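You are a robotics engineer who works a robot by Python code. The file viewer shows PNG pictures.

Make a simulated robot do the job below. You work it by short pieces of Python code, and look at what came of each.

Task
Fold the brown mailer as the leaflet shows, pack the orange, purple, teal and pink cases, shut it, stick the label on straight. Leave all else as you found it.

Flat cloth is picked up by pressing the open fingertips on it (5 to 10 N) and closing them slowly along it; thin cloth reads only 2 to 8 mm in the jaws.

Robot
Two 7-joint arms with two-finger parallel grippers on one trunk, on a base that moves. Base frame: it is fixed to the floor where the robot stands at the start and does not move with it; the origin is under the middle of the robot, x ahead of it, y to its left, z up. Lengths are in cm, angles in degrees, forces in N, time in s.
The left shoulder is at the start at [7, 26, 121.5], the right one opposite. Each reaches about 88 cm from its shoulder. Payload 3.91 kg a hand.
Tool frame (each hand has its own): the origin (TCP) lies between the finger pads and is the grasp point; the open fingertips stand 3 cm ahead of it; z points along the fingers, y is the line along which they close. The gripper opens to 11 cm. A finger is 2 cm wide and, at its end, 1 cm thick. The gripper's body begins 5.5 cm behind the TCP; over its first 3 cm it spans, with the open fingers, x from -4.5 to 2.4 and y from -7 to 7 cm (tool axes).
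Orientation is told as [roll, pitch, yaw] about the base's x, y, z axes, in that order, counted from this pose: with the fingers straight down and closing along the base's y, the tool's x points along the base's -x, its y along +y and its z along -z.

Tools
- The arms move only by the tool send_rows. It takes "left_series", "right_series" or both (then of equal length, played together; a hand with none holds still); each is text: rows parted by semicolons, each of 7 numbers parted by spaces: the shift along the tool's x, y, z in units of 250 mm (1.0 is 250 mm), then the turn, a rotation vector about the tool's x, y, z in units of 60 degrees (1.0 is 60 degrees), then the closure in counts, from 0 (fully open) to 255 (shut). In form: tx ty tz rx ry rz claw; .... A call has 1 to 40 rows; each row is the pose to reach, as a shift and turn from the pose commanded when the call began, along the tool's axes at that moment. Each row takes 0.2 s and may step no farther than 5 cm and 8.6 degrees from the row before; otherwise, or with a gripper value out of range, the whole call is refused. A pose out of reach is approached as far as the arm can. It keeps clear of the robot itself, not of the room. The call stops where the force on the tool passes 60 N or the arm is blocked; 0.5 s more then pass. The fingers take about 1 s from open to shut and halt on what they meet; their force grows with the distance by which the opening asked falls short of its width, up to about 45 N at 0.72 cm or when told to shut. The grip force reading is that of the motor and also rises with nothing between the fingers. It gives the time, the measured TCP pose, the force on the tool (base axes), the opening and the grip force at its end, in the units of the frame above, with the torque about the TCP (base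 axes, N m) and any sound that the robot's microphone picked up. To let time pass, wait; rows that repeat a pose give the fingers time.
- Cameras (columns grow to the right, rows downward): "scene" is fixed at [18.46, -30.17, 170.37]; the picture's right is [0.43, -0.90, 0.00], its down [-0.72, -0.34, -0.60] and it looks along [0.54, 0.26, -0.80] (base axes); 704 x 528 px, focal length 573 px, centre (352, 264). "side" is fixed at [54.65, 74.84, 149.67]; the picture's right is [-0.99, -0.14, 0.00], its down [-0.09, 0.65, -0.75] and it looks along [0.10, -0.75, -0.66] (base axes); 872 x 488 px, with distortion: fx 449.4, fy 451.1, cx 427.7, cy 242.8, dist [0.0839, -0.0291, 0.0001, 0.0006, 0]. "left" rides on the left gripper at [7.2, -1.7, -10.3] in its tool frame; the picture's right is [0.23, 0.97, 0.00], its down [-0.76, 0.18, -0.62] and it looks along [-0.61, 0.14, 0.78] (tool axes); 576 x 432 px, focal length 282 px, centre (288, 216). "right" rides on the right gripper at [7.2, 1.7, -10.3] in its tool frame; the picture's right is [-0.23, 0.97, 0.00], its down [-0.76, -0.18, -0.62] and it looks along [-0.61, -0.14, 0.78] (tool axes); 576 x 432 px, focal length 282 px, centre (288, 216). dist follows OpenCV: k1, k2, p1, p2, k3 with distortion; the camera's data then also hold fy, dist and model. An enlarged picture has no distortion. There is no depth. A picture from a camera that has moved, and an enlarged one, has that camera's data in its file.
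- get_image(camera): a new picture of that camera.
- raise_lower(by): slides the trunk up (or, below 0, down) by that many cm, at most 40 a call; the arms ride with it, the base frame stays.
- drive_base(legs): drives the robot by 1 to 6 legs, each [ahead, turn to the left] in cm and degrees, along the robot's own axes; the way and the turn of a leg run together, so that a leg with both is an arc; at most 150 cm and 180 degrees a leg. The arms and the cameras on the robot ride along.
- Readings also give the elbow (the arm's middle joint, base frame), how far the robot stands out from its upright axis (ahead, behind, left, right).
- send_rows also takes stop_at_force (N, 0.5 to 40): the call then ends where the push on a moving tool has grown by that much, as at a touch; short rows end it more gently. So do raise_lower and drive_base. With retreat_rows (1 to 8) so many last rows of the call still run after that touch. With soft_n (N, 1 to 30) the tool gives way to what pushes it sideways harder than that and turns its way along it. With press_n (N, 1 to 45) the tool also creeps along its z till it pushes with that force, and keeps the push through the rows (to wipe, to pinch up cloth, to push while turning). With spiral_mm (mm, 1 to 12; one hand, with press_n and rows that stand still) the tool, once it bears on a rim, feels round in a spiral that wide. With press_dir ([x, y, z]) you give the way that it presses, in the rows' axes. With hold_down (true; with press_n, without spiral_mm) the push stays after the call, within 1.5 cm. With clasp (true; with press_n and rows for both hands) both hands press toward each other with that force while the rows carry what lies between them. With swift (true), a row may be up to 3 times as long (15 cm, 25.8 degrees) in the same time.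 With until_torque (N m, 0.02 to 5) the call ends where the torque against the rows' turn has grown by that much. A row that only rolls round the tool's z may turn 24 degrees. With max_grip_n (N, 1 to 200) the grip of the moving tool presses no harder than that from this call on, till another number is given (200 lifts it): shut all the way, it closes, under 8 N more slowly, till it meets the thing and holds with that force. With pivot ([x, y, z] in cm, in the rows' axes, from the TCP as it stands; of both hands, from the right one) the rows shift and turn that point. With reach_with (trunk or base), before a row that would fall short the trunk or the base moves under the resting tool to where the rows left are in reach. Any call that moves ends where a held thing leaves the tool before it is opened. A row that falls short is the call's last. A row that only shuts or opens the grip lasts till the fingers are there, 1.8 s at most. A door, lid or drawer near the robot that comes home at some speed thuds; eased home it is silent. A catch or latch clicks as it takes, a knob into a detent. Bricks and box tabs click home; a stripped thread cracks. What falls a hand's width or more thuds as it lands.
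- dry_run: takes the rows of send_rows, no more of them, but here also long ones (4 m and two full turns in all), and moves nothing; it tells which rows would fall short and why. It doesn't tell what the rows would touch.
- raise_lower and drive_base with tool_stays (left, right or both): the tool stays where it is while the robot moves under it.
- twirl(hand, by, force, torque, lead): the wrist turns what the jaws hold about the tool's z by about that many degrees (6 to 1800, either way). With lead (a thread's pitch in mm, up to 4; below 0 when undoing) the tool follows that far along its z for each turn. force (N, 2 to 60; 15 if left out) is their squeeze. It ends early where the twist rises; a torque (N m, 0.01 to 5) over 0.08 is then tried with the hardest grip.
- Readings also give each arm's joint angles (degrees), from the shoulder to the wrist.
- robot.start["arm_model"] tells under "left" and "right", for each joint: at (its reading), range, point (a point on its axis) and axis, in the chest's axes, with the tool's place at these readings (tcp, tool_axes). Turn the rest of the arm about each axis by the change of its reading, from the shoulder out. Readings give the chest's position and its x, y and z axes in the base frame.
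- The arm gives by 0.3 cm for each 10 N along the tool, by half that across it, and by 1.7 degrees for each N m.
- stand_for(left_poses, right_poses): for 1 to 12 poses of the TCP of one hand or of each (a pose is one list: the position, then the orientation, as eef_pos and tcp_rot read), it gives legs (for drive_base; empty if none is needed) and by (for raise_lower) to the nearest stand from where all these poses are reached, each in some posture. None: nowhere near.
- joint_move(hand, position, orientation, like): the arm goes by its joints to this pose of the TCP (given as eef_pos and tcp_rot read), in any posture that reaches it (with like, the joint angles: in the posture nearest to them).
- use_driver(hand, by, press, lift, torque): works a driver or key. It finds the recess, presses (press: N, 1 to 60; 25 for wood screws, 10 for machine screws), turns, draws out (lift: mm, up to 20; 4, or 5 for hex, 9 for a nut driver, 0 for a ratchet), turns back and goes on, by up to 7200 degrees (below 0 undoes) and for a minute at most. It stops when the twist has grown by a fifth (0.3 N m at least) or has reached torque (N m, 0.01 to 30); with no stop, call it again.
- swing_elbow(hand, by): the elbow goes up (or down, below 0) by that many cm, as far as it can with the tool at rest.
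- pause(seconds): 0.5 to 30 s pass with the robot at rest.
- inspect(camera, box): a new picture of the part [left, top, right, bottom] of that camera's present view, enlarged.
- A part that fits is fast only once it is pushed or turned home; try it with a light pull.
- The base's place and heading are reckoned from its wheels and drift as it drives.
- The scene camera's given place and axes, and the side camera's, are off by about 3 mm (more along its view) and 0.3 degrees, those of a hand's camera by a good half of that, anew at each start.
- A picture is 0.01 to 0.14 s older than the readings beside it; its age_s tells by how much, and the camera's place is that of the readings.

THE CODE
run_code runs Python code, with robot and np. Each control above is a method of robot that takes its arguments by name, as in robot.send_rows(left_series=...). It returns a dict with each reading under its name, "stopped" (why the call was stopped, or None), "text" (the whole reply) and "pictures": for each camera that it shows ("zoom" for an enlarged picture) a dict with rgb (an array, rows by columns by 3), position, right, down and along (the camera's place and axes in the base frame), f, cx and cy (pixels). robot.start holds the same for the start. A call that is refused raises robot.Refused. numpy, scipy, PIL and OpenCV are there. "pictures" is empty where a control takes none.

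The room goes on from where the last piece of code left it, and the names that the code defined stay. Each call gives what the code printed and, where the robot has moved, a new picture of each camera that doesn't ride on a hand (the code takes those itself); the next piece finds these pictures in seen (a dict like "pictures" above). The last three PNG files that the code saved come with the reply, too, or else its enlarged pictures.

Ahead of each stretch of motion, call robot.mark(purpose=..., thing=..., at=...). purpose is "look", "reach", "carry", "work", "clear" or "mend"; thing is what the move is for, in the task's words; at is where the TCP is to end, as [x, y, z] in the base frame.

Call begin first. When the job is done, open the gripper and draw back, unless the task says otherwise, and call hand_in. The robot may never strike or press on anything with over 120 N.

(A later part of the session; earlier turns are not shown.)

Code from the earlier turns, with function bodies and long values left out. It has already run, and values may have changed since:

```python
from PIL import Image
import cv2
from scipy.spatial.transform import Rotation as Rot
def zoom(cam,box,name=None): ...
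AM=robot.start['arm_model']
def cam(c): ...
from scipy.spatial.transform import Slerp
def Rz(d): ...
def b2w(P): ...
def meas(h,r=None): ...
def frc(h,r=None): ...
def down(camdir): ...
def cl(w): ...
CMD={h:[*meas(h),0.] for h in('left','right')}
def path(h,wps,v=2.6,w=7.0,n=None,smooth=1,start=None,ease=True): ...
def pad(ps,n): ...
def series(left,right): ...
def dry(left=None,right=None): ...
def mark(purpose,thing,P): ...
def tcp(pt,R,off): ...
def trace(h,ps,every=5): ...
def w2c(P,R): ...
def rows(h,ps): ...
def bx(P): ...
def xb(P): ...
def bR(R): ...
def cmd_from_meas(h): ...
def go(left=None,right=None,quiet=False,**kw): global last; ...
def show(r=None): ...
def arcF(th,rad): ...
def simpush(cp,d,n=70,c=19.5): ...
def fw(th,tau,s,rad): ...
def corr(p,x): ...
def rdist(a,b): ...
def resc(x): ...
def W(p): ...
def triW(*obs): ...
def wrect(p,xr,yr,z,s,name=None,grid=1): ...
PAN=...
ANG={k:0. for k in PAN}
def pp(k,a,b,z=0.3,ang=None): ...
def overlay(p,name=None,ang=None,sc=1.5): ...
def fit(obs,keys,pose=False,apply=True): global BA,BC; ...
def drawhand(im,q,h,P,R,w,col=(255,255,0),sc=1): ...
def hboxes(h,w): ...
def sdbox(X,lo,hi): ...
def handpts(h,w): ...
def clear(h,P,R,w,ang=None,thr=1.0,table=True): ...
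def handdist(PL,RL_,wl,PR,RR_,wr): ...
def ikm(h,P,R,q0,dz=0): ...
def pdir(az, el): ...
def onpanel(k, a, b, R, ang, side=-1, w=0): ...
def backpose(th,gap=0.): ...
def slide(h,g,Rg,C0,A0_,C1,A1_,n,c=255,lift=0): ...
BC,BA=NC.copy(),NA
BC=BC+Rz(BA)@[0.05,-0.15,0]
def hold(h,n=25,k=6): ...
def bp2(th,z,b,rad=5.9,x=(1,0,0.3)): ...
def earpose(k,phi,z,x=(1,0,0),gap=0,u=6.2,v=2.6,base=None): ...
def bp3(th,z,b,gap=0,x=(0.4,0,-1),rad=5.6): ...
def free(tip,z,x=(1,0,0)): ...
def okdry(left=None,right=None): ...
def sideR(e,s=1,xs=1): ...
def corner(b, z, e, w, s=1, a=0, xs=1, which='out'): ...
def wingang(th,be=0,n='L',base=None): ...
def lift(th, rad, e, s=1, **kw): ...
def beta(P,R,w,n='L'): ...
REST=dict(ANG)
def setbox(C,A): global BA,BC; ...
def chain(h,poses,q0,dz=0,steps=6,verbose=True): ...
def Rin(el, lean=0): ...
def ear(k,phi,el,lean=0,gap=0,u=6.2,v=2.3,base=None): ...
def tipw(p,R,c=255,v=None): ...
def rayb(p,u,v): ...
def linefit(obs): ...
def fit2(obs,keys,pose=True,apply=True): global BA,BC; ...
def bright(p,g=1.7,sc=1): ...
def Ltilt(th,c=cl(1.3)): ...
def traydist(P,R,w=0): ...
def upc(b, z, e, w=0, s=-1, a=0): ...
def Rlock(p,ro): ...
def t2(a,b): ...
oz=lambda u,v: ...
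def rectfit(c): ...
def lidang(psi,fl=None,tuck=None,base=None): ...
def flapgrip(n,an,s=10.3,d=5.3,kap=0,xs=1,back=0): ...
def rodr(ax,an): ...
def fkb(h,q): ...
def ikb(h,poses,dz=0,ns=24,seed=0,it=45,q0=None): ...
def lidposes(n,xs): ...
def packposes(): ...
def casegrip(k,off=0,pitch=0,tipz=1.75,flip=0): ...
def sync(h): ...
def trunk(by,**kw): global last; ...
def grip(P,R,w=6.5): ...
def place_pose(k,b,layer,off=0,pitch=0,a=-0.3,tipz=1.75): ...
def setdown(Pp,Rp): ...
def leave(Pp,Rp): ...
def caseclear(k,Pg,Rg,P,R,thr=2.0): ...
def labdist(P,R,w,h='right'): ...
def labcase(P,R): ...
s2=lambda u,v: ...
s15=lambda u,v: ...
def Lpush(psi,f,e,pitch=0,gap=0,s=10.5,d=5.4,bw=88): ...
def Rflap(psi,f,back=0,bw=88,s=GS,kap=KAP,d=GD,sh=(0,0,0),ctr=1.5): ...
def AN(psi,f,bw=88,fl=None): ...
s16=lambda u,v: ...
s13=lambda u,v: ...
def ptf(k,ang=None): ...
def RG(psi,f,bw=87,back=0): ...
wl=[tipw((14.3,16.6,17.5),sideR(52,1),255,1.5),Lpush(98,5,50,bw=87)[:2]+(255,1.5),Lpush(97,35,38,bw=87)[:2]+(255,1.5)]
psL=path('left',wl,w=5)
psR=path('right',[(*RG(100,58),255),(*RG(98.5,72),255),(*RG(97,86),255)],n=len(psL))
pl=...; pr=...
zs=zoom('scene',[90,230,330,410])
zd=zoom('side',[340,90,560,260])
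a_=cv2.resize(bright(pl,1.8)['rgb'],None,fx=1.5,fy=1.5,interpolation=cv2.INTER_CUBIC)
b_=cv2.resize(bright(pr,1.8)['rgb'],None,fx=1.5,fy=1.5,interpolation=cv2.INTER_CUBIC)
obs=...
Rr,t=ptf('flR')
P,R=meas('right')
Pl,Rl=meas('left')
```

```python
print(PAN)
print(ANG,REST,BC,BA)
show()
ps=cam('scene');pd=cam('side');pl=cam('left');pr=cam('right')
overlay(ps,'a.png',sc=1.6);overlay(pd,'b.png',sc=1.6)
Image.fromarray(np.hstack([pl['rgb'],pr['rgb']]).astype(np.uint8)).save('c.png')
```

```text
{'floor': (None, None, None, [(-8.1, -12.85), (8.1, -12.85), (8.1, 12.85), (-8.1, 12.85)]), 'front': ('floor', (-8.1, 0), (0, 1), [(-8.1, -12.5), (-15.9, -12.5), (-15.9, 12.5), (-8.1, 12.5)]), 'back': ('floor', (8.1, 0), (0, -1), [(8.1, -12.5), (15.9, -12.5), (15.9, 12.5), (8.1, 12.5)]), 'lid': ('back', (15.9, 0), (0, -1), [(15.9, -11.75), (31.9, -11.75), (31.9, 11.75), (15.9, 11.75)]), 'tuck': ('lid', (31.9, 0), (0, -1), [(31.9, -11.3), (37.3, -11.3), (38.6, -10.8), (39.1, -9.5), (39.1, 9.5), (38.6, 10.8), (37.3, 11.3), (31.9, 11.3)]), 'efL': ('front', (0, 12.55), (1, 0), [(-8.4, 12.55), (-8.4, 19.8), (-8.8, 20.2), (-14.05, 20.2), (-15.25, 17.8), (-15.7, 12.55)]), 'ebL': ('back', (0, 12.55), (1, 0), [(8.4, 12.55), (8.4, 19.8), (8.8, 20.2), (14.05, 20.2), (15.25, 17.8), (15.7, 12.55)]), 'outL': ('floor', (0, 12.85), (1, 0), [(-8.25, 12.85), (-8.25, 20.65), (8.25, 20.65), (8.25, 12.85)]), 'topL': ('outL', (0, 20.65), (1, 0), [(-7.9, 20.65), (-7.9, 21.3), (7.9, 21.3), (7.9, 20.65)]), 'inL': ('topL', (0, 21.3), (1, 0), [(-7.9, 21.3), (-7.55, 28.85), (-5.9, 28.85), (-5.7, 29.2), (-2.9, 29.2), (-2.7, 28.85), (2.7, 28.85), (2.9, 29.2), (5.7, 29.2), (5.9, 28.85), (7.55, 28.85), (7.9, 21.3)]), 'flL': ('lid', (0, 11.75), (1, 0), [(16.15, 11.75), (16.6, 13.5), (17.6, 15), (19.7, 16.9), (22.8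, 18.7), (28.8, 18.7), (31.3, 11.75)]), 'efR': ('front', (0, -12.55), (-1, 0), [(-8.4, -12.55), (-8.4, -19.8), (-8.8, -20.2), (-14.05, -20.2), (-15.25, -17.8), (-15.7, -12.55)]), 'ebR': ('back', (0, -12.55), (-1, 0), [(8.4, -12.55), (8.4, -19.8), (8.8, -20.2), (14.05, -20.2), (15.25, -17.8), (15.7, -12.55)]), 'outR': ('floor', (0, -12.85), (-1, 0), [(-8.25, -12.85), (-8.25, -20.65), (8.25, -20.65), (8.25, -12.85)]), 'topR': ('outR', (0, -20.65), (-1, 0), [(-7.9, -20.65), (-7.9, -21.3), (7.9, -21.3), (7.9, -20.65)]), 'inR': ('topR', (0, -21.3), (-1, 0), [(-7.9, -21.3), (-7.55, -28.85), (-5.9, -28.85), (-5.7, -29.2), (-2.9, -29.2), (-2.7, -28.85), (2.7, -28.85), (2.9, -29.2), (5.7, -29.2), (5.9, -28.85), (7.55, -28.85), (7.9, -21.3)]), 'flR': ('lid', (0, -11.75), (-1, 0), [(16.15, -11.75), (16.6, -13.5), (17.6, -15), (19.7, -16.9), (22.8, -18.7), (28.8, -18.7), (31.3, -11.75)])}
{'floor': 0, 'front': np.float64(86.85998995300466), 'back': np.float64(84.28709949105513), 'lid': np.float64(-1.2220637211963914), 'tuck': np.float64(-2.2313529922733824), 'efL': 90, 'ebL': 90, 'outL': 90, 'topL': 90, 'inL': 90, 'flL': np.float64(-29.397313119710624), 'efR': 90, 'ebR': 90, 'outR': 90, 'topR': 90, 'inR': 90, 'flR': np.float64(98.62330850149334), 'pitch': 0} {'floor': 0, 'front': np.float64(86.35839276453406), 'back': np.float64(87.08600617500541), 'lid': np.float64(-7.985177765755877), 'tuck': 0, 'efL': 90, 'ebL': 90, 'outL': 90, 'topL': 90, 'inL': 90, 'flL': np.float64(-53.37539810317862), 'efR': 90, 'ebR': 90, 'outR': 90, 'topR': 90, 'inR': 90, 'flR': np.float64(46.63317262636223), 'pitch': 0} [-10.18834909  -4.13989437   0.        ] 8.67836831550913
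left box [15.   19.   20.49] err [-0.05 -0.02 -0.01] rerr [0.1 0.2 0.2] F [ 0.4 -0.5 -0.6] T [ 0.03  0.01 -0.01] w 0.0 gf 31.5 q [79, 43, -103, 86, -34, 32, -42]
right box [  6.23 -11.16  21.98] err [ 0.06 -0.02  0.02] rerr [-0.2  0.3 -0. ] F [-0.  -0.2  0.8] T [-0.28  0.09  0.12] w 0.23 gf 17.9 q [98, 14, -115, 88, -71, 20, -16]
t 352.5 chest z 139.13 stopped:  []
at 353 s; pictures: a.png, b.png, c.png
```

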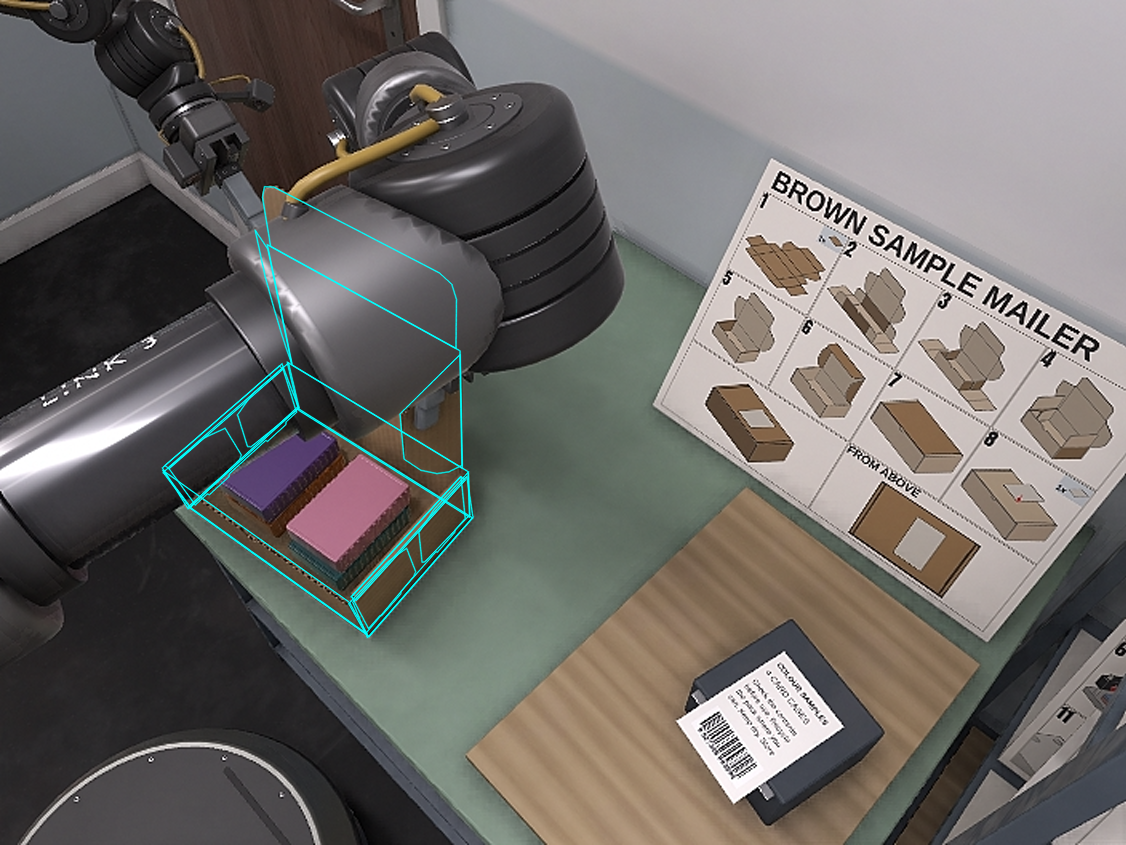

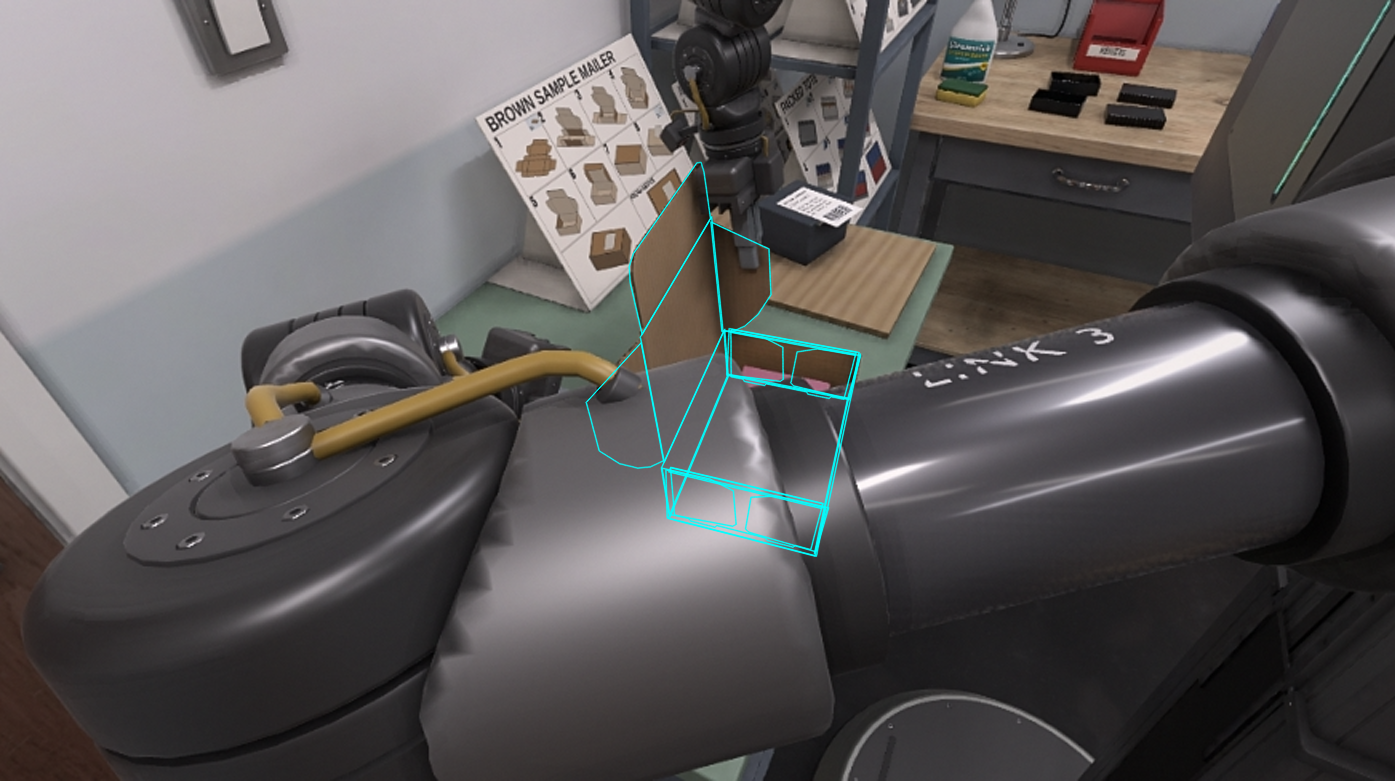

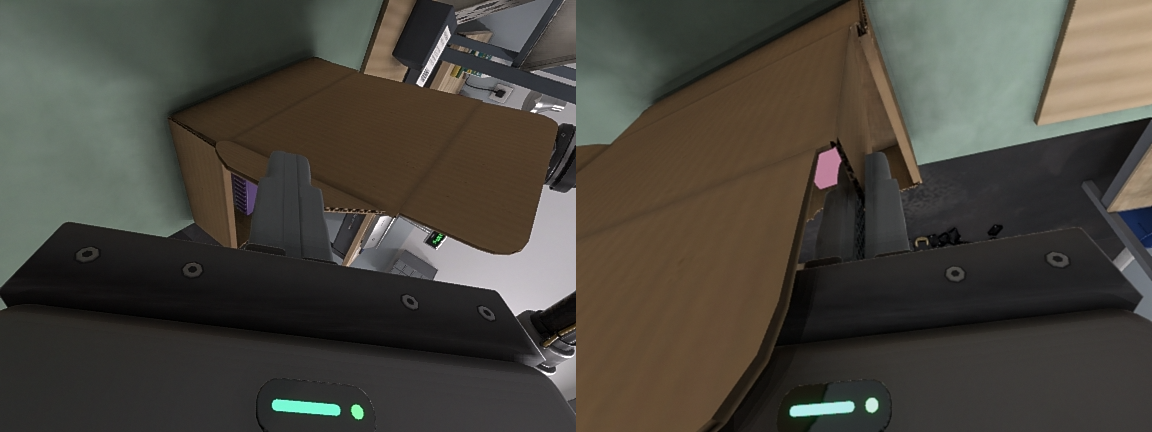

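```python
print(AM['left']['range'])
BC0,BA0=BC.copy(),BA
def ANx(psi,fl,fr,bw=84.3,tuck=-2):
    b_=dict(ANG); b_['back']=bw; return lidang(psi,(fl,fr),tuck,base=b_)
for xs in(-1,1):
  for kap in(-5,0,5,10,15):
    ps_=[];cs=[]
    for f in(-52,-25,0,30,60,95):
        an=ANx(97,f,98.6); P,R=flapgrip('L',an,s=11.0,d=4.8 if xs<0 else 5.5,kap=kap,xs=xs); ps_.append((P,R))
        c=clear('left',P,R,0.26,an,thr=1.5); c.pop('flL',None); cs.append(c)
    m,q=ikb('left',ps_)
    print(xs,kap,m,q[:,6],cs)
```

```text
[[-66.0, 170.0], [-23.0, 147.0], [-147.0, 147.0], [2.0, 144.0], [-84.0, 84.0], [-115.0, 115.0], [-172.0, 172.0]]
-1 -5 [21 22 22 23 24 26] [-146 -118  -91  -58  -25   11] [{'tuck': (0.0, 'cam')}, {'tuck': (-0.4, 'cam')}, {'tuck': (-0.4, 'cam')}, {'tuck': (1.0, 'cam')}, {}, {'tuck': (1.0, 'body')}]
-1 0 [21 24 24 25 25 25] [-149 -120  -92  -57  -23   15] [{'tuck': (0.5, 'cam')}, {'tuck': (0.5, 'cam')}, {'tuck': (0.5, 'cam')}, {'tuck': (0.9, 'cam')}, {}, {}]
-1 5 [21 26 26 26 26 25] [-151 -122  -93  -56  -20   19] [{'tuck': (1.1, 'cam')}, {'tuck': (1.1, 'cam')}, {'tuck': (1.1, 'cam')}, {'tuck': (1.4, 'cam')}, {}, {}]
-1 10 [19 27 28 28 26 24] [-153 -125  -95  -57  -18   23] [{}, {}, {}, {}, {}, {}]
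-1 15 [17 29 30 30 27 23] [-155 -127  -97  -58  -16   27] [{}, {}, {}, {}, {}, {}]
1 -5 [22 21 22 23 18 10] [  32   61   89  122  154 -162] [{'tuck': (0.1, 'side')}, {'tuck': (0.3, 'side')}, {'tuck': (0.4, 'side')}, {'tuck': (0.4, 'side')}, {'tuck': (0.4, 'side')}, {'tuck': (-0.2, 'side')}]
1 0 [23 23 24 24 15 12] [  29   59   88  123  156 -160] [{'tuck': (1.0, 'side')}, {'tuck': (1.2, 'side')}, {'tuck': (1.3, 'side')}, {'tuck': (1.4, 'side')}, {'tuck': (1.3, 'side')}, {'tuck': (0.8, 'side')}]
1 5 [24 25 26 26 13 14] [  25   56   86  124  159 -158] [{}, {}, {}, {}, {}, {}]
1 10 [24 27 28 28 12 17] [  22   54   85  123  160 -155] [{}, {}, {}, {}, {}, {}]
1 15 [24 29 30 29  9 21] [  19   52   83  122  163 -151] [{}, {}, {}, {}, {}, {}]
at 353 s; pictures: none, as the robot has not moved
```

```python
PR0,RR0=meas('right')
def relgrip(k,P,R,an):
    Rr,t=ptf(k,an); Rw=bR(Rr); return Rw.T@(P-bx(t)),Rw.T@R
def absgrip(k,g,an,back=0):
    Rr,t=ptf(k,an); Rw=bR(Rr); R=Rw@g[1]; return bx(t)+Rw@g[0]-back*R[:,2],R
gR=relgrip('flR',CMD['right'][0],CMD['right'][1],ANG); print(gR[0].round(2),gR[1].round(2))
for C in[(-7,-1),(-4,-1),(-1,-1),(2,-1)]:
    setbox(C,0); print(C)
    for dz in(0,3.5):
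        psis=(97,80,60,50,45,40,35)
        m,q=ikb('right',[absgrip('flR',gR,ANx(p,95,95,bw=87)) for p in psis],dz=dz); print(' dz',dz,'R',m,q[4])
        for kap in(-5,5):
            m,q=ikb('left',[flapgrip('L',ANx(p,95,95,bw=87),s=11.4,d=4.6,kap=kap,xs=-1) for p in psis],dz=dz); print('       L',kap,m,q[4])
setbox(BC0,BA0)
```

```text
[ 29.47 -16.17   0.15] [[-0.09 -0.03 -1.  ]
 [ 1.   -0.01 -0.09]
 [-0.01 -1.    0.03]]
(-7, -1)
 dz 0 R [24 26 19 16 16 16 18] [ 11  18 -39 128 -44 -95 -89]
       L -5 [23 25 18 12 15 16 14] [  57   26 -115  129   35 -100  -97]
       L 5 [24 23 10 14 12 17 16] [  58   25 -111  128   -7 -103  -59]
 dz 3.5 R [24 26 19 20 21 22 21] [ 23  27 -58 123 -45 -90 -68]
       L -5 [23 25 18 18 20 20 18] [ 21  24 -57 124 -43 -95 -72]
       L 5 [24 23 15 18 16 15  9] [  58   23 -116  123  -12  -99  -49]
(-4, -1)
 dz 0 R [22 26 21 14 20 20 22] [  46   30  -98  124   42  -92 -119]
       L -5 [22 25 20 12 19 20 19] [ 27  26 -64 125 -10 -96 -99]
       L 5 [24 24 14 18 17 17 15] [  56   27 -106  125   -7  -98  -64]
 dz 3.5 R [22 25 22 15 25 26 26] [ 26  27 -59 119 -39 -87 -74]
       L -5 [22 25 20 12 24 25 22] [ 40  29 -89 120  14 -91 -99]
       L 5 [24 24 17 22 21 17 13] [  60   24 -115  120   -8  -94  -55]
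(-1, -1)
 dz 0 R [20 25 23 18 24 25 26] [  27   27  -66  120   16  -89 -123]
       L -5 [19 25 21 16 22 24 24] [  31   26  -68  121    8  -93 -113]
       L 5 [22 25 16 22 22 20 16] [  58   27 -107  121    5  -93  -74]
 dz 3.5 R [21 26 24 20 29 30 31] [ 27  25 -55 115 -43 -83 -74]
       L -5 [20 25 22 16 27 28 27] [ 28  25 -61 116 -23 -88 -88]
       L 5 [23 25 16 26 25 22 18] [  61   25 -115  116    2  -90  -65]
(2, -1)
 dz 0 R [17 26 24 22 28 30 31] [  22   21  -51  116    5  -87 -126]
       L -5 [15 25 23 19 24 28 29] [  29   23  -63  116   14  -91 -124]
       L 5 [21 25 19 25 26 25 21] [ 54  28 -98 117   4 -89 -82]
 dz 3.5 R [17 26 25 24 33 35 36] [  24   24  -56  111   -4  -81 -112]
       L -5 [16 25 23 20 30 33 32] [  28   24  -65  112    7  -85 -115]
       L 5 [22 25 20 30 30 27 23] [  57   26 -105  112   -5  -85  -66]
at 353 s; pictures: none, as the robot has not moved
```

```python
an0=ANx(96.9,-48,98.6)
Pg,Rg=flapgrip('L',an0,s=11.3,d=4.7,kap=4,xs=-1)
Ppre=Pg-5.0*Rg[:,2]
P0,R0_,c0=CMD['left']
print(xb(P0),xb(Ppre),xb(Pg))
w1=P0+bR(np.eye(3))@[1.6,1.2,1.6]
w2=bx([17.2,20.5,26.0])
sl=Slerp([0,1],Rot.from_matrix([R0_,Rg]))
pl_=path('left',[(w1,R0_,255,1.5),(w2,sl(0.25).as_matrix(),230),(Ppre+[0.6,0.8,1.8],sl(0.9).as_matrix(),cl(5)),(Ppre,Rg,cl(5.5))],w=7.8)
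print(len(pl_))
for i,(P,R,c) in enumerate(pl_):
    w=11*(1-c/255)
    print(i,xb(P+3*R[:,2]).round(1),round(w,1),clear('left',P,R,w,an0,thr=1.5),handdist(P,R,w,PR0,RR0,0.26))
print(okdry(pl_))
```

```text
[15.05494487 19.00696912 20.50056106] [15.08347288 15.25346049 26.63126197] [14.22693338 15.02007953 21.71070576]
20
0 [14.9 17.  19. ] 0.0 {'flL': (-0.2, 'tip+')} 23.9
1 [15.4 17.4 19.6] 0.0 {'flL': (0.3, 'tip+')} 24.3
2 [16.  17.8 20.5] 0.1 {'flL': (1.3, 'tip+')} 24.5
3 [16.1 18.1 21.4] 0.3 {} 24.4
4 [16.1 18.3 22.3] 0.6 {} 24.2
5 [16.1 18.5 23.2] 0.9 {} 24.1
6 [16.  18.5 23.8] 1.2 {} 23.9
7 [15.9 18.3 24.1] 1.5 {} 23.6
8 [15.7 18.  24.2] 1.9 {} 23.2
9 [15.5 17.8 24.4] 2.3 {} 22.9
10 [15.4 17.5 24.5] 2.6 {} 22.8
11 [15.3 17.2 24.7] 3.0 {} 21.5
12 [15.2 17.  24.8] 3.4 {} 20.1
13 [15.1 16.7 25. ] 3.7 {} 18.9
14 [15.1 16.4 25.1] 4.1 {} 17.3
15 [15.  16.1 25.3] 4.5 {} 16.1
16 [15.  15.8 25.3] 4.9 {} 15.1
17 [14.8 15.5 24.8] 5.2 {} 14.3
18 [14.7 15.3 24.1] 5.4 {} 13.6
19 [14.6 15.1 23.7] 5.5 {} 13.2
True
at 353 s; pictures: scene, side
```

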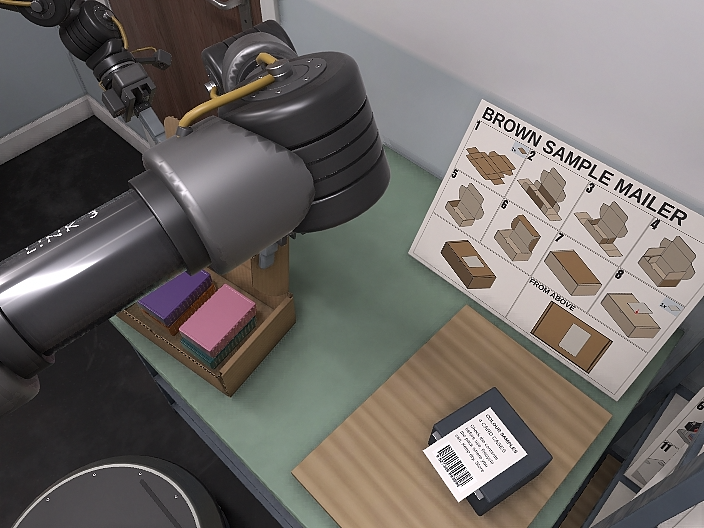

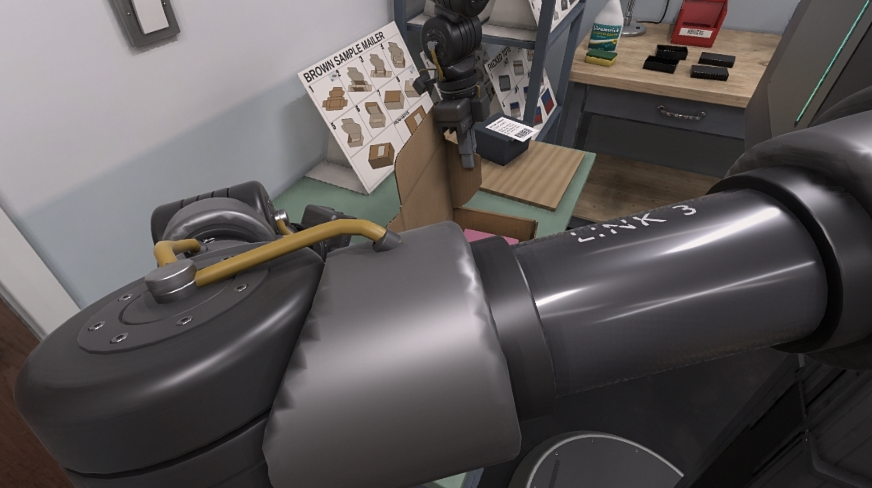

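```python
mark('reach','left flap of the mailer lid',Pg)
go(pl_)
pl=cam('left');pd=cam('side');pr=cam('right')
overlay(pl,'a.png',ang=an0,sc=2);overlay(pd,'b.png',ang=an0,sc=1.6)
```

```text
left box [15.11 15.28 26.59] err [ 0.03  0.03 -0.04] rerr [ 0.2 -0.2  0.1] F [-0.3  0.5 -0.3] T [-0.03 -0.02  0.  ] w 5.48 gf 0.0 q [110, 10, -131, 85, -52, 32, -143]
right box [  6.2  -11.21  21.96] err [ 0.03 -0.07 -0.  ] rerr [-0.5  0.1  0. ] F [ 0.8 -0.5 -1.1] T [-0.42  0.04  0.12] w 0.25 gf 18.5 q [98, 14, -115, 88, -71, 20, -16]
t 356.9 chest z 139.1 stopped:  []
at 357 s; pictures: scene, side, a.png, b.png
```

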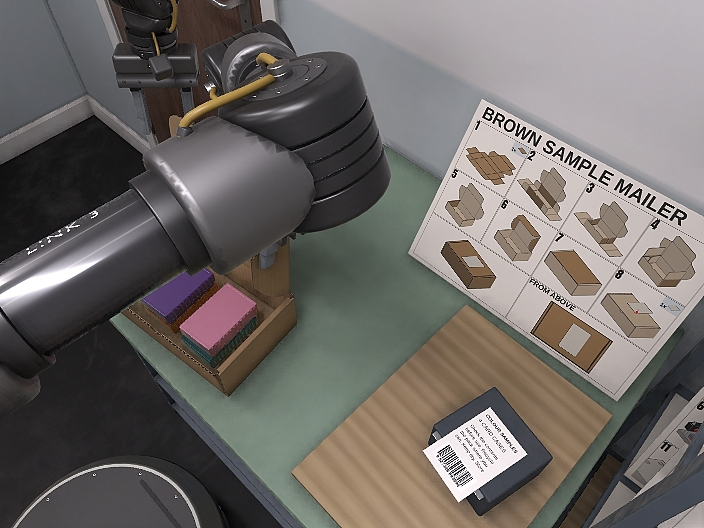

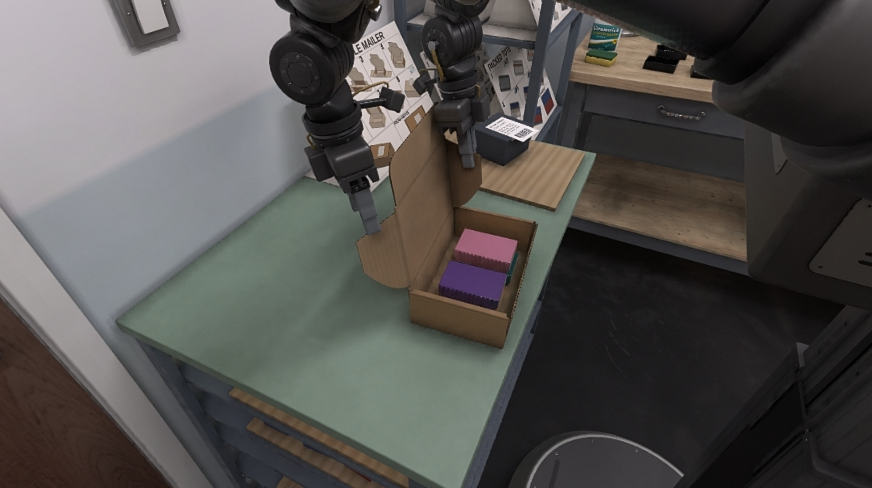

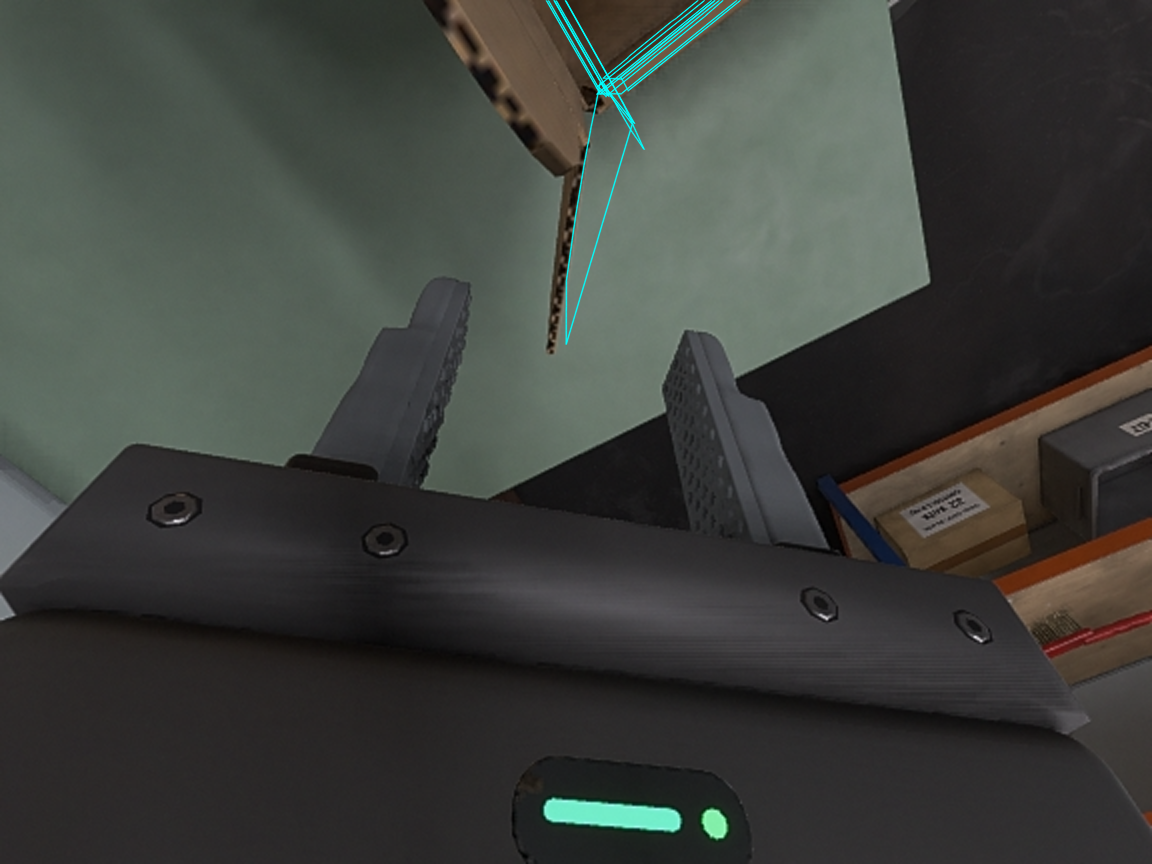

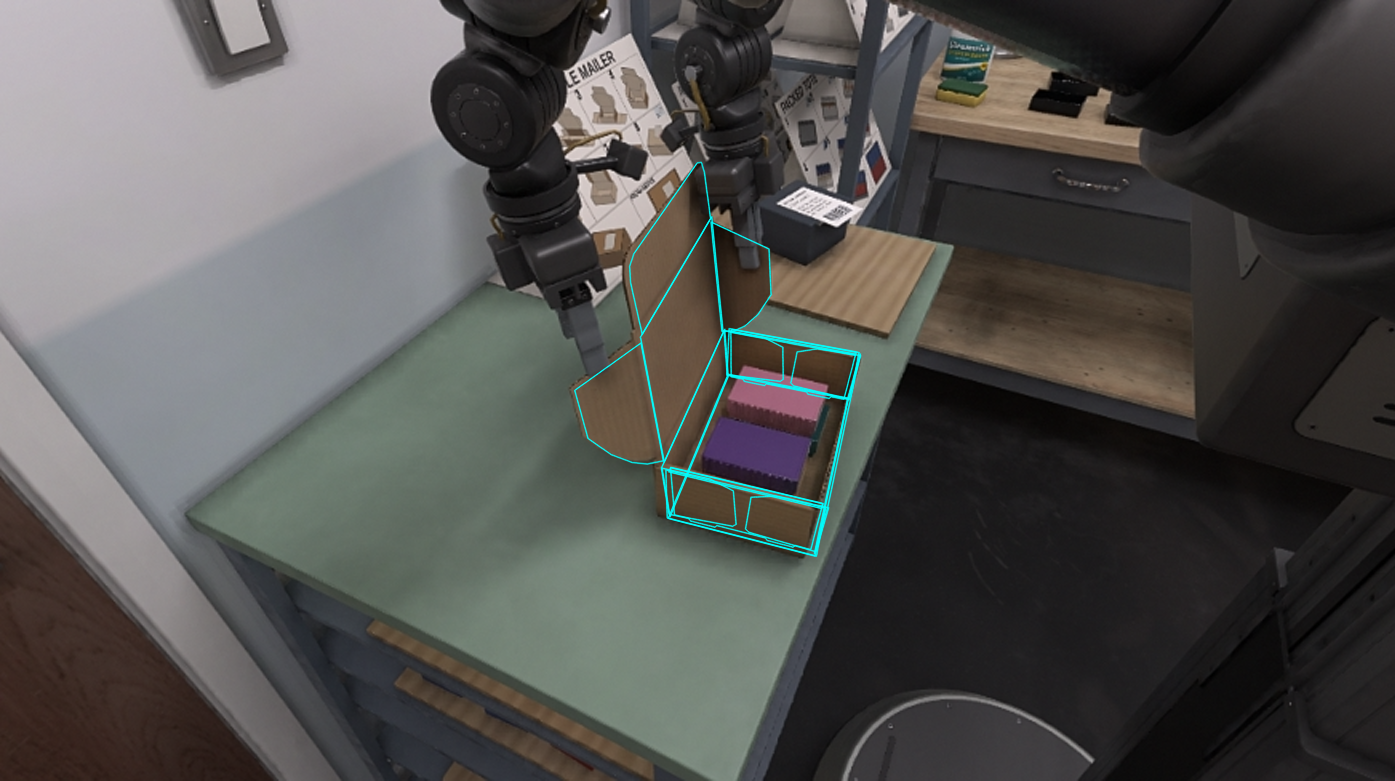

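```python
z1=zoom('side',[335,180,555,360],'a.png')
z2=zoom('scene',[90,220,320,410],'b.png')
z3=zoom('left',[190,0,390,200],'c.png')
print(z1['rgb'].shape,z2['rgb'].shape,z3['rgb'].shape)
```

```text
(487, 872, 3) (528, 704, 3) (432, 576, 3)
at 357 s; pictures: a.png, b.png, c.png
```

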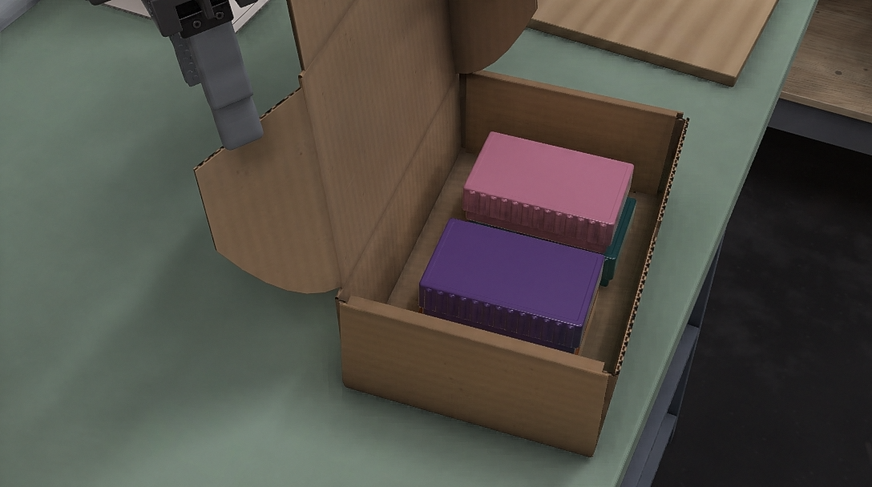

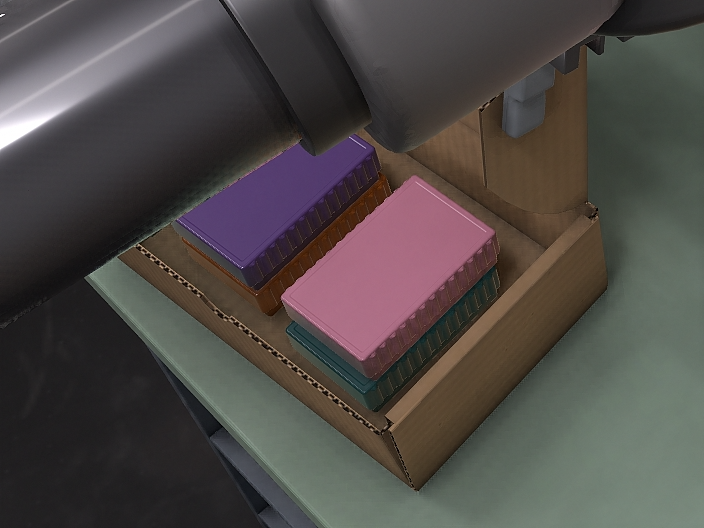

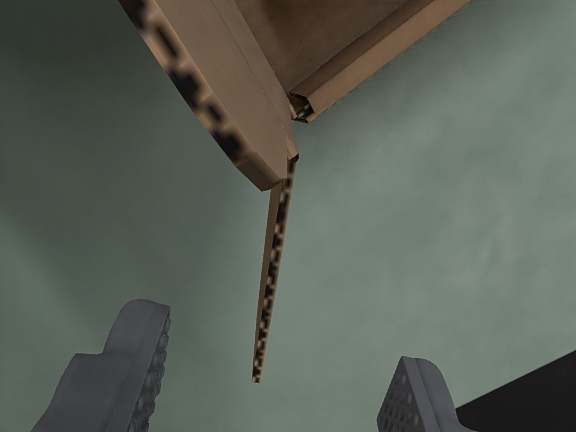

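```python
obs=[(z1,'outL',(8.25,13.0,0.05),(344,385)),(z1,'outL',(-8.25,13.0,0.05),(594,455)),
(z1,'outL',(8.25,20.65,0.05),(341,304)),(z1,'outL',(-8.25,20.65,0.05),(609,376)),
(z1,'flL',(28.8,18.7),(196,169)),(z1,'flL',(22.8,18.7),(217,250)),(z1,'flL',(31.3,11.85),(302,88)),
(z1,'front',(-15.9,-12.5,0.15),(687,119)),(z1,'front',(-15.9,12.5,0.15),(617,372)),
(z2,'outR',(-8.25,-13.0,0.05),(417,489)),(z2,'outR',(8.25,-13.0,0.05),(607,287)),(z2,'outR',(-8.25,-20.65,0.05),(392,434)),(z2,'outR',(8.25,-20.65,0.05),(599,219)),
(z2,'flR',(28.8,-18.7,0.05),(481,107)),(z2,'flR',(22.8,-18.7,0.05),(486,187)),
(z3,'flL',(28.8,18.7,0.18),(257,382)),(z3,'flL',(31.3,11.85,0.18),(293,161))]
fit2(obs,['front','back','lid','flL','flR'])
gR=relgrip('flR',*CMD['right'][:2],ANG); print(gR[0].round(2),gR[1].round(3))
overlay(z1,'a.png',sc=1.3);overlay(z2,'b.png',sc=1.3);overlay(pl,'c.png',sc=1.5)
```

```text
{'front': 86.52, 'back': 85.73, 'lid': -2.94, 'flL': -42.29, 'flR': 98.65, 'a': -9.67, 'b': -3.92, 'rot': 6.51} res [0.04 0.04 0.04 0.02 0.21 0.17 0.12 0.25 0.02 0.15 0.11 0.15 0.05 0.13
 0.04 0.05 0.19]
[ 29.44 -16.17   0.24] [[-0.088 -0.024 -0.996]
 [ 0.996  0.03  -0.088]
 [ 0.032 -0.999  0.021]]
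at 357 s; pictures: a.png, b.png, c.png
```

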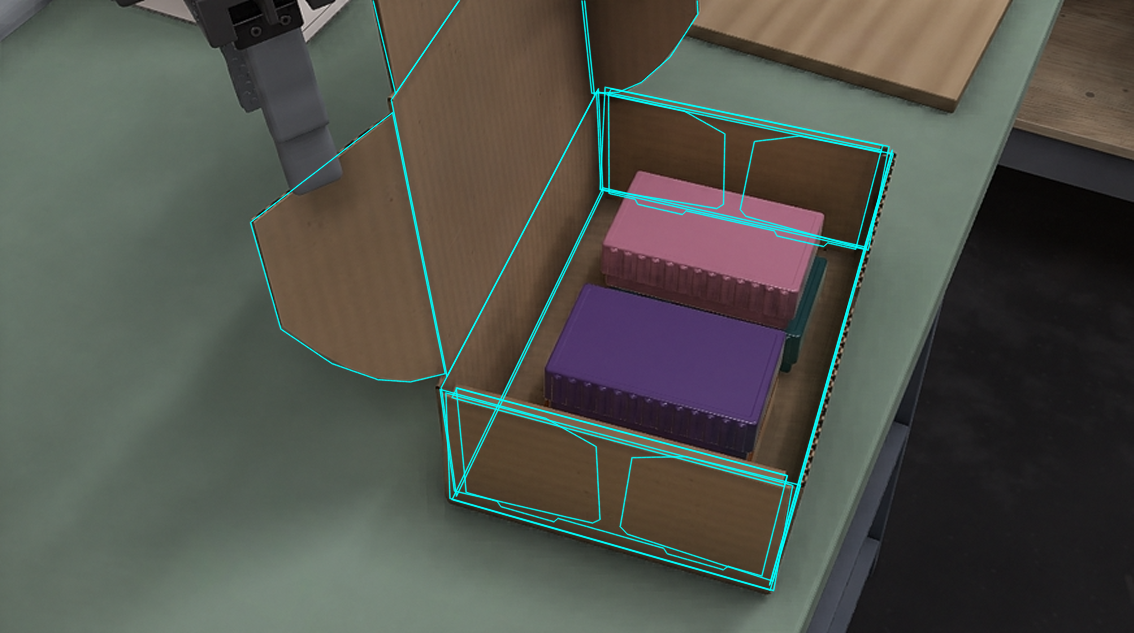

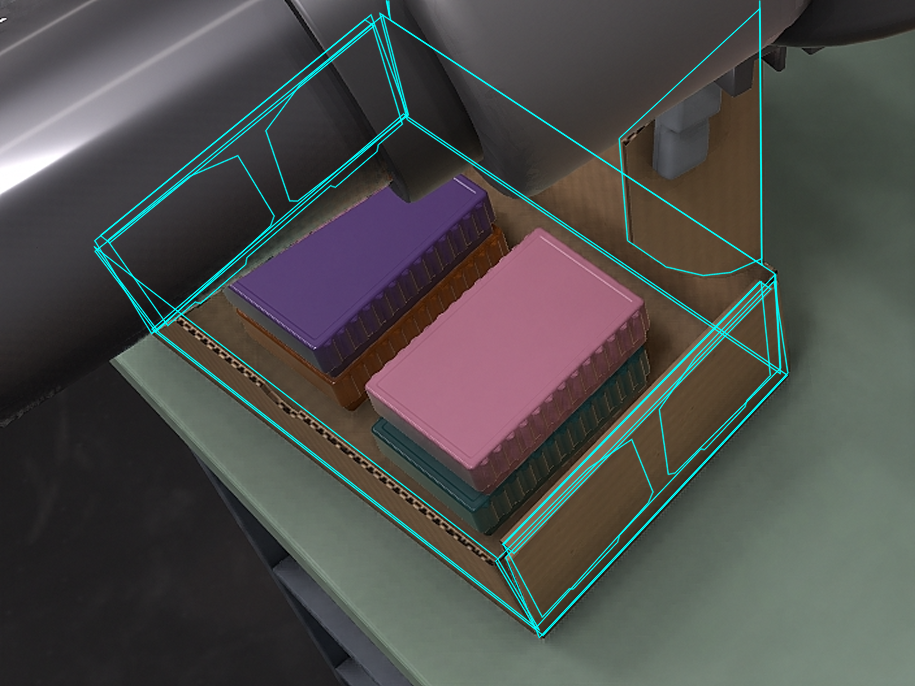

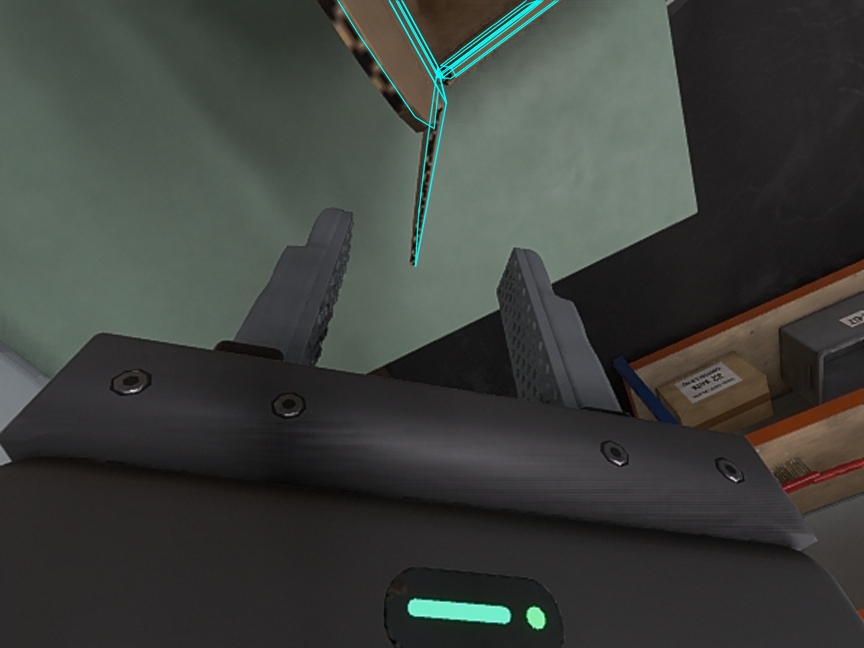

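```python
BC0,BA0=BC.copy(),BA
an0=dict(ANG); psi0=180-ANG['back']-ANG['lid']; print(psi0)
Pg,Rg=flapgrip('L',an0,s=11.2,d=4.6,kap=4,xs=-1)
gL=relgrip('flL',Pg,Rg,an0)
print(clear('left',Pg,Rg,0.26,an0,thr=2))
def both(psi,fl,fr,C,A,bw):
    C_,A_=BC.copy(),BA; setbox(C,A); an=ANx(psi,fl,fr,bw); o=absgrip('flL',gL,an),absgrip('flR',gR,an); setbox(C_,A_); return o
C1=np.array([-3.5,-1.0])
L=[(Pg,Rg,255)];Rr_=[tuple(CMD['right'])]
for f in np.linspace(-42,97,8)[1:]:
    l,r=both(psi0,f,ANG['flR'],BC0[:2],BA0,ANG['back']); L.append(l+(255,)); Rr_.append(r+(255,))
for u in(0.5,1):
    l,r=both(psi0,97,97,BC0[:2]+u*(C1-BC0[:2]),BA0*(1-u),ANG['back']); L.append(l+(255,)); Rr_.append(r+(255,))
for p in np.arange(92,33,-4):
    l,r=both(p,97,97,C1,0,ANG['back']); L.append(l+(255,)); Rr_.append(r+(255,))
print(len(L)); dry(L,Rr_)
print([handdist(l[0],l[1],.26,r[0],r[1],.26) for l,r in zip(L,Rr_)])
```

```text
97.20537088279293
{'tuck': (1.1, 'cam'), 'flL': (0.0, 'fin+')}
25
left hand would fall short: row 23, 24, 25 (row 23: joint 3, 5 at its end (1 is at the shoulder); short by 1.2 cm and 4.0 degrees; another posture of the arm reaches the last pose; with reach_with the robot looks for a place from which the rows are in reach)
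right hand would fall short: row 25 (row 25: joint 3, 5 at its end (1 is at the shoulder); short by 0.8 cm and 4.0 degrees; another posture of the arm reaches the last pose; with reach_with the robot looks for a place from which the rows are in reach)
[11.9, 12.5, 13.4, 13.7, 14.7, 13.8, 12.2, 10.6, 10.7, 10.7, 10.7, 10.7, 10.7, 10.7, 10.7, 10.7, 10.7, 10.7, 10.7, 10.7, 10.7, 10.7, 10.7, 10.7, 10.7]
at 357 s; pictures: scene, side
```

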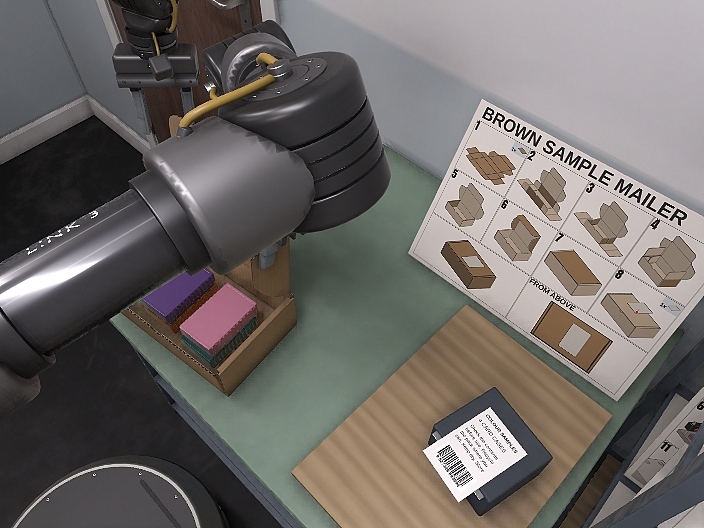

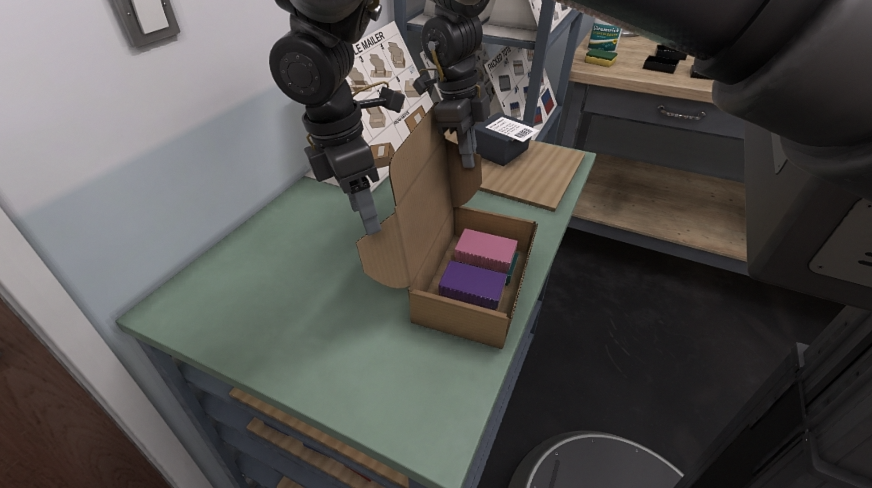

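```python
def seq(C1,A1_=0,pend=36,back=5):
    C1=np.array(C1,float)
    L=[(Pg,Rg,255)];Rr_=[tuple(CMD['right'])]
    for f in np.linspace(-42,97,5)[1:]:
        l,r=both(psi0,f,ANG['flR'],BC0[:2],BA0,ANG['back']); L.append(l+(255,)); Rr_.append(r+(255,))
    for u in(0.5,1):
        l,r=both(psi0,97,97,BC0[:2]+u*(C1-BC0[:2]),BA0*(1-u)+A1_*u,ANG['back']); L.append(l+(255,)); Rr_.append(r+(255,))
    for p in np.arange(92,pend-1,-4):
        l,r=both(p,97,97,C1,A1_,ANG['back']); L.append(l+(255,)); Rr_.append(r+(255,))
    for k in range(1,back+1):
        L.append((l[0]-k*l[1][:,2],l[1],255)); Rr_.append((r[0]-k*r[1][:,2],r[1],255))
    return L,Rr_
for C in[(-1,-1),(1,-1),(3,-1),(1,-3)]:
    L,Rr_=seq(C,pend=40); print(C,len(L)); dry(L,Rr_)
```

```text
(-1, -1) 26
left hand would fall short: row 20, 21, 22, 23, 24, 25, 26 (row 20: joint 3, 5 at its end (1 is at the shoulder); short by 0.4 cm and 1.0 degrees; another posture of the arm reaches the last pose; with reach_with the robot looks for a place from which the rows are in reach)
right hand would fall short: row 26 (row 26: joint 3, 5 at its end (1 is at the shoulder); short by 0.7 cm and 0.0 degrees; another posture of the arm reaches the last pose; with reach_with the robot looks for a place from which the rows are in reach)
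(1, -1) 26
left hand would fall short: row 21, 22, 23, 24, 25, 26 (row 21: joint 3, 5 at its end (1 is at the shoulder); short by 0.7 cm and 3.0 degrees; another posture of the arm reaches the last pose; with reach_with the robot looks for a place from which the rows are in reach)
(3, -1) 26
left hand would fall short: row 22, 23, 24, 25, 26 (row 22: joint 3, 5 at its end (1 is at the shoulder); short by 0.6 cm and 0.0 degrees; another posture of the arm reaches the last pose; with reach_with the robot looks for a place from which the rows are in reach)
(1, -3) 26
left hand would fall short: row 21, 22, 23, 24, 25, 26 (row 21: joint 3, 5 at its end (1 is at the shoulder); short by 0.5 cm and 2.0 degrees; another posture of the arm reaches the last pose; with reach_with the robot looks for a place from which the rows are in reach)
at 357 s; pictures: scene, side
```

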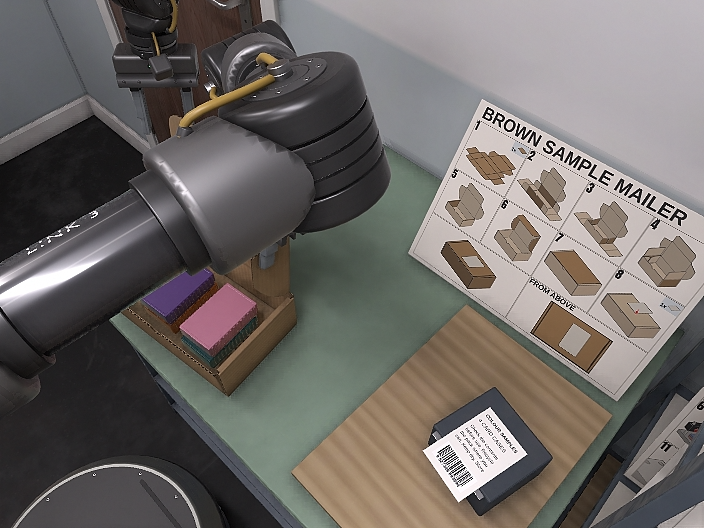

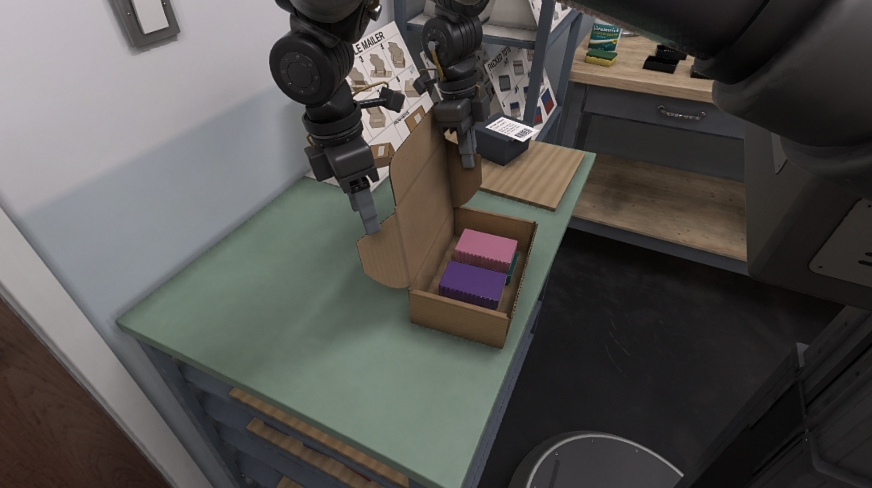

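```python
pl_=path('left',[(Pg-2.2*Rg[:,2],Rg,cl(3.2)),(Pg,Rg,cl(1.5))],v=1.4)+[(Pg,Rg,255)]
print(len(pl_),[clear('left',P,R,11*(1-c/255),an0,thr=0.8) for P,R,c in pl_])
mark('reach','left flap of the mailer lid',Pg)
if okdry(pl_): go(pl_,max_grip_n=22)
pl=cam('left');pd=cam('side')
overlay(pl,'a.png',sc=1.5);overlay(pd,'b.png',sc=1.5)
```

```text
7 [{}, {}, {}, {}, {'flL': (0.8, 'tip+')}, {'flL': (0.6, 'fin+')}, {'flL': (-0.1, 'fin+')}]
left box [13.72 15.33 21.6 ] err [ 0.03  0.04 -0.05] rerr [-0.1 -0.   0.2] F [0.8 0.7 0.9] T [-0.02 -0.11 -0.08] w 0.21 gf 23.1 q [104, 10, -130, 82, -52, 28, -141]
right box [  6.09 -11.12  21.96] err [ 0.04 -0.06 -0.  ] rerr [-0.5  0.1 -0.1] F [ 0.3 -0.6 -0.5] T [-0.36  0.08  0.07] w 0.25 gf 18.7 q [98, 14, -115, 88, -71, 20, -16]
t 360.3 chest z 139.02 stopped:  []
at 360 s; pictures: scene, side, a.png, b.png
```

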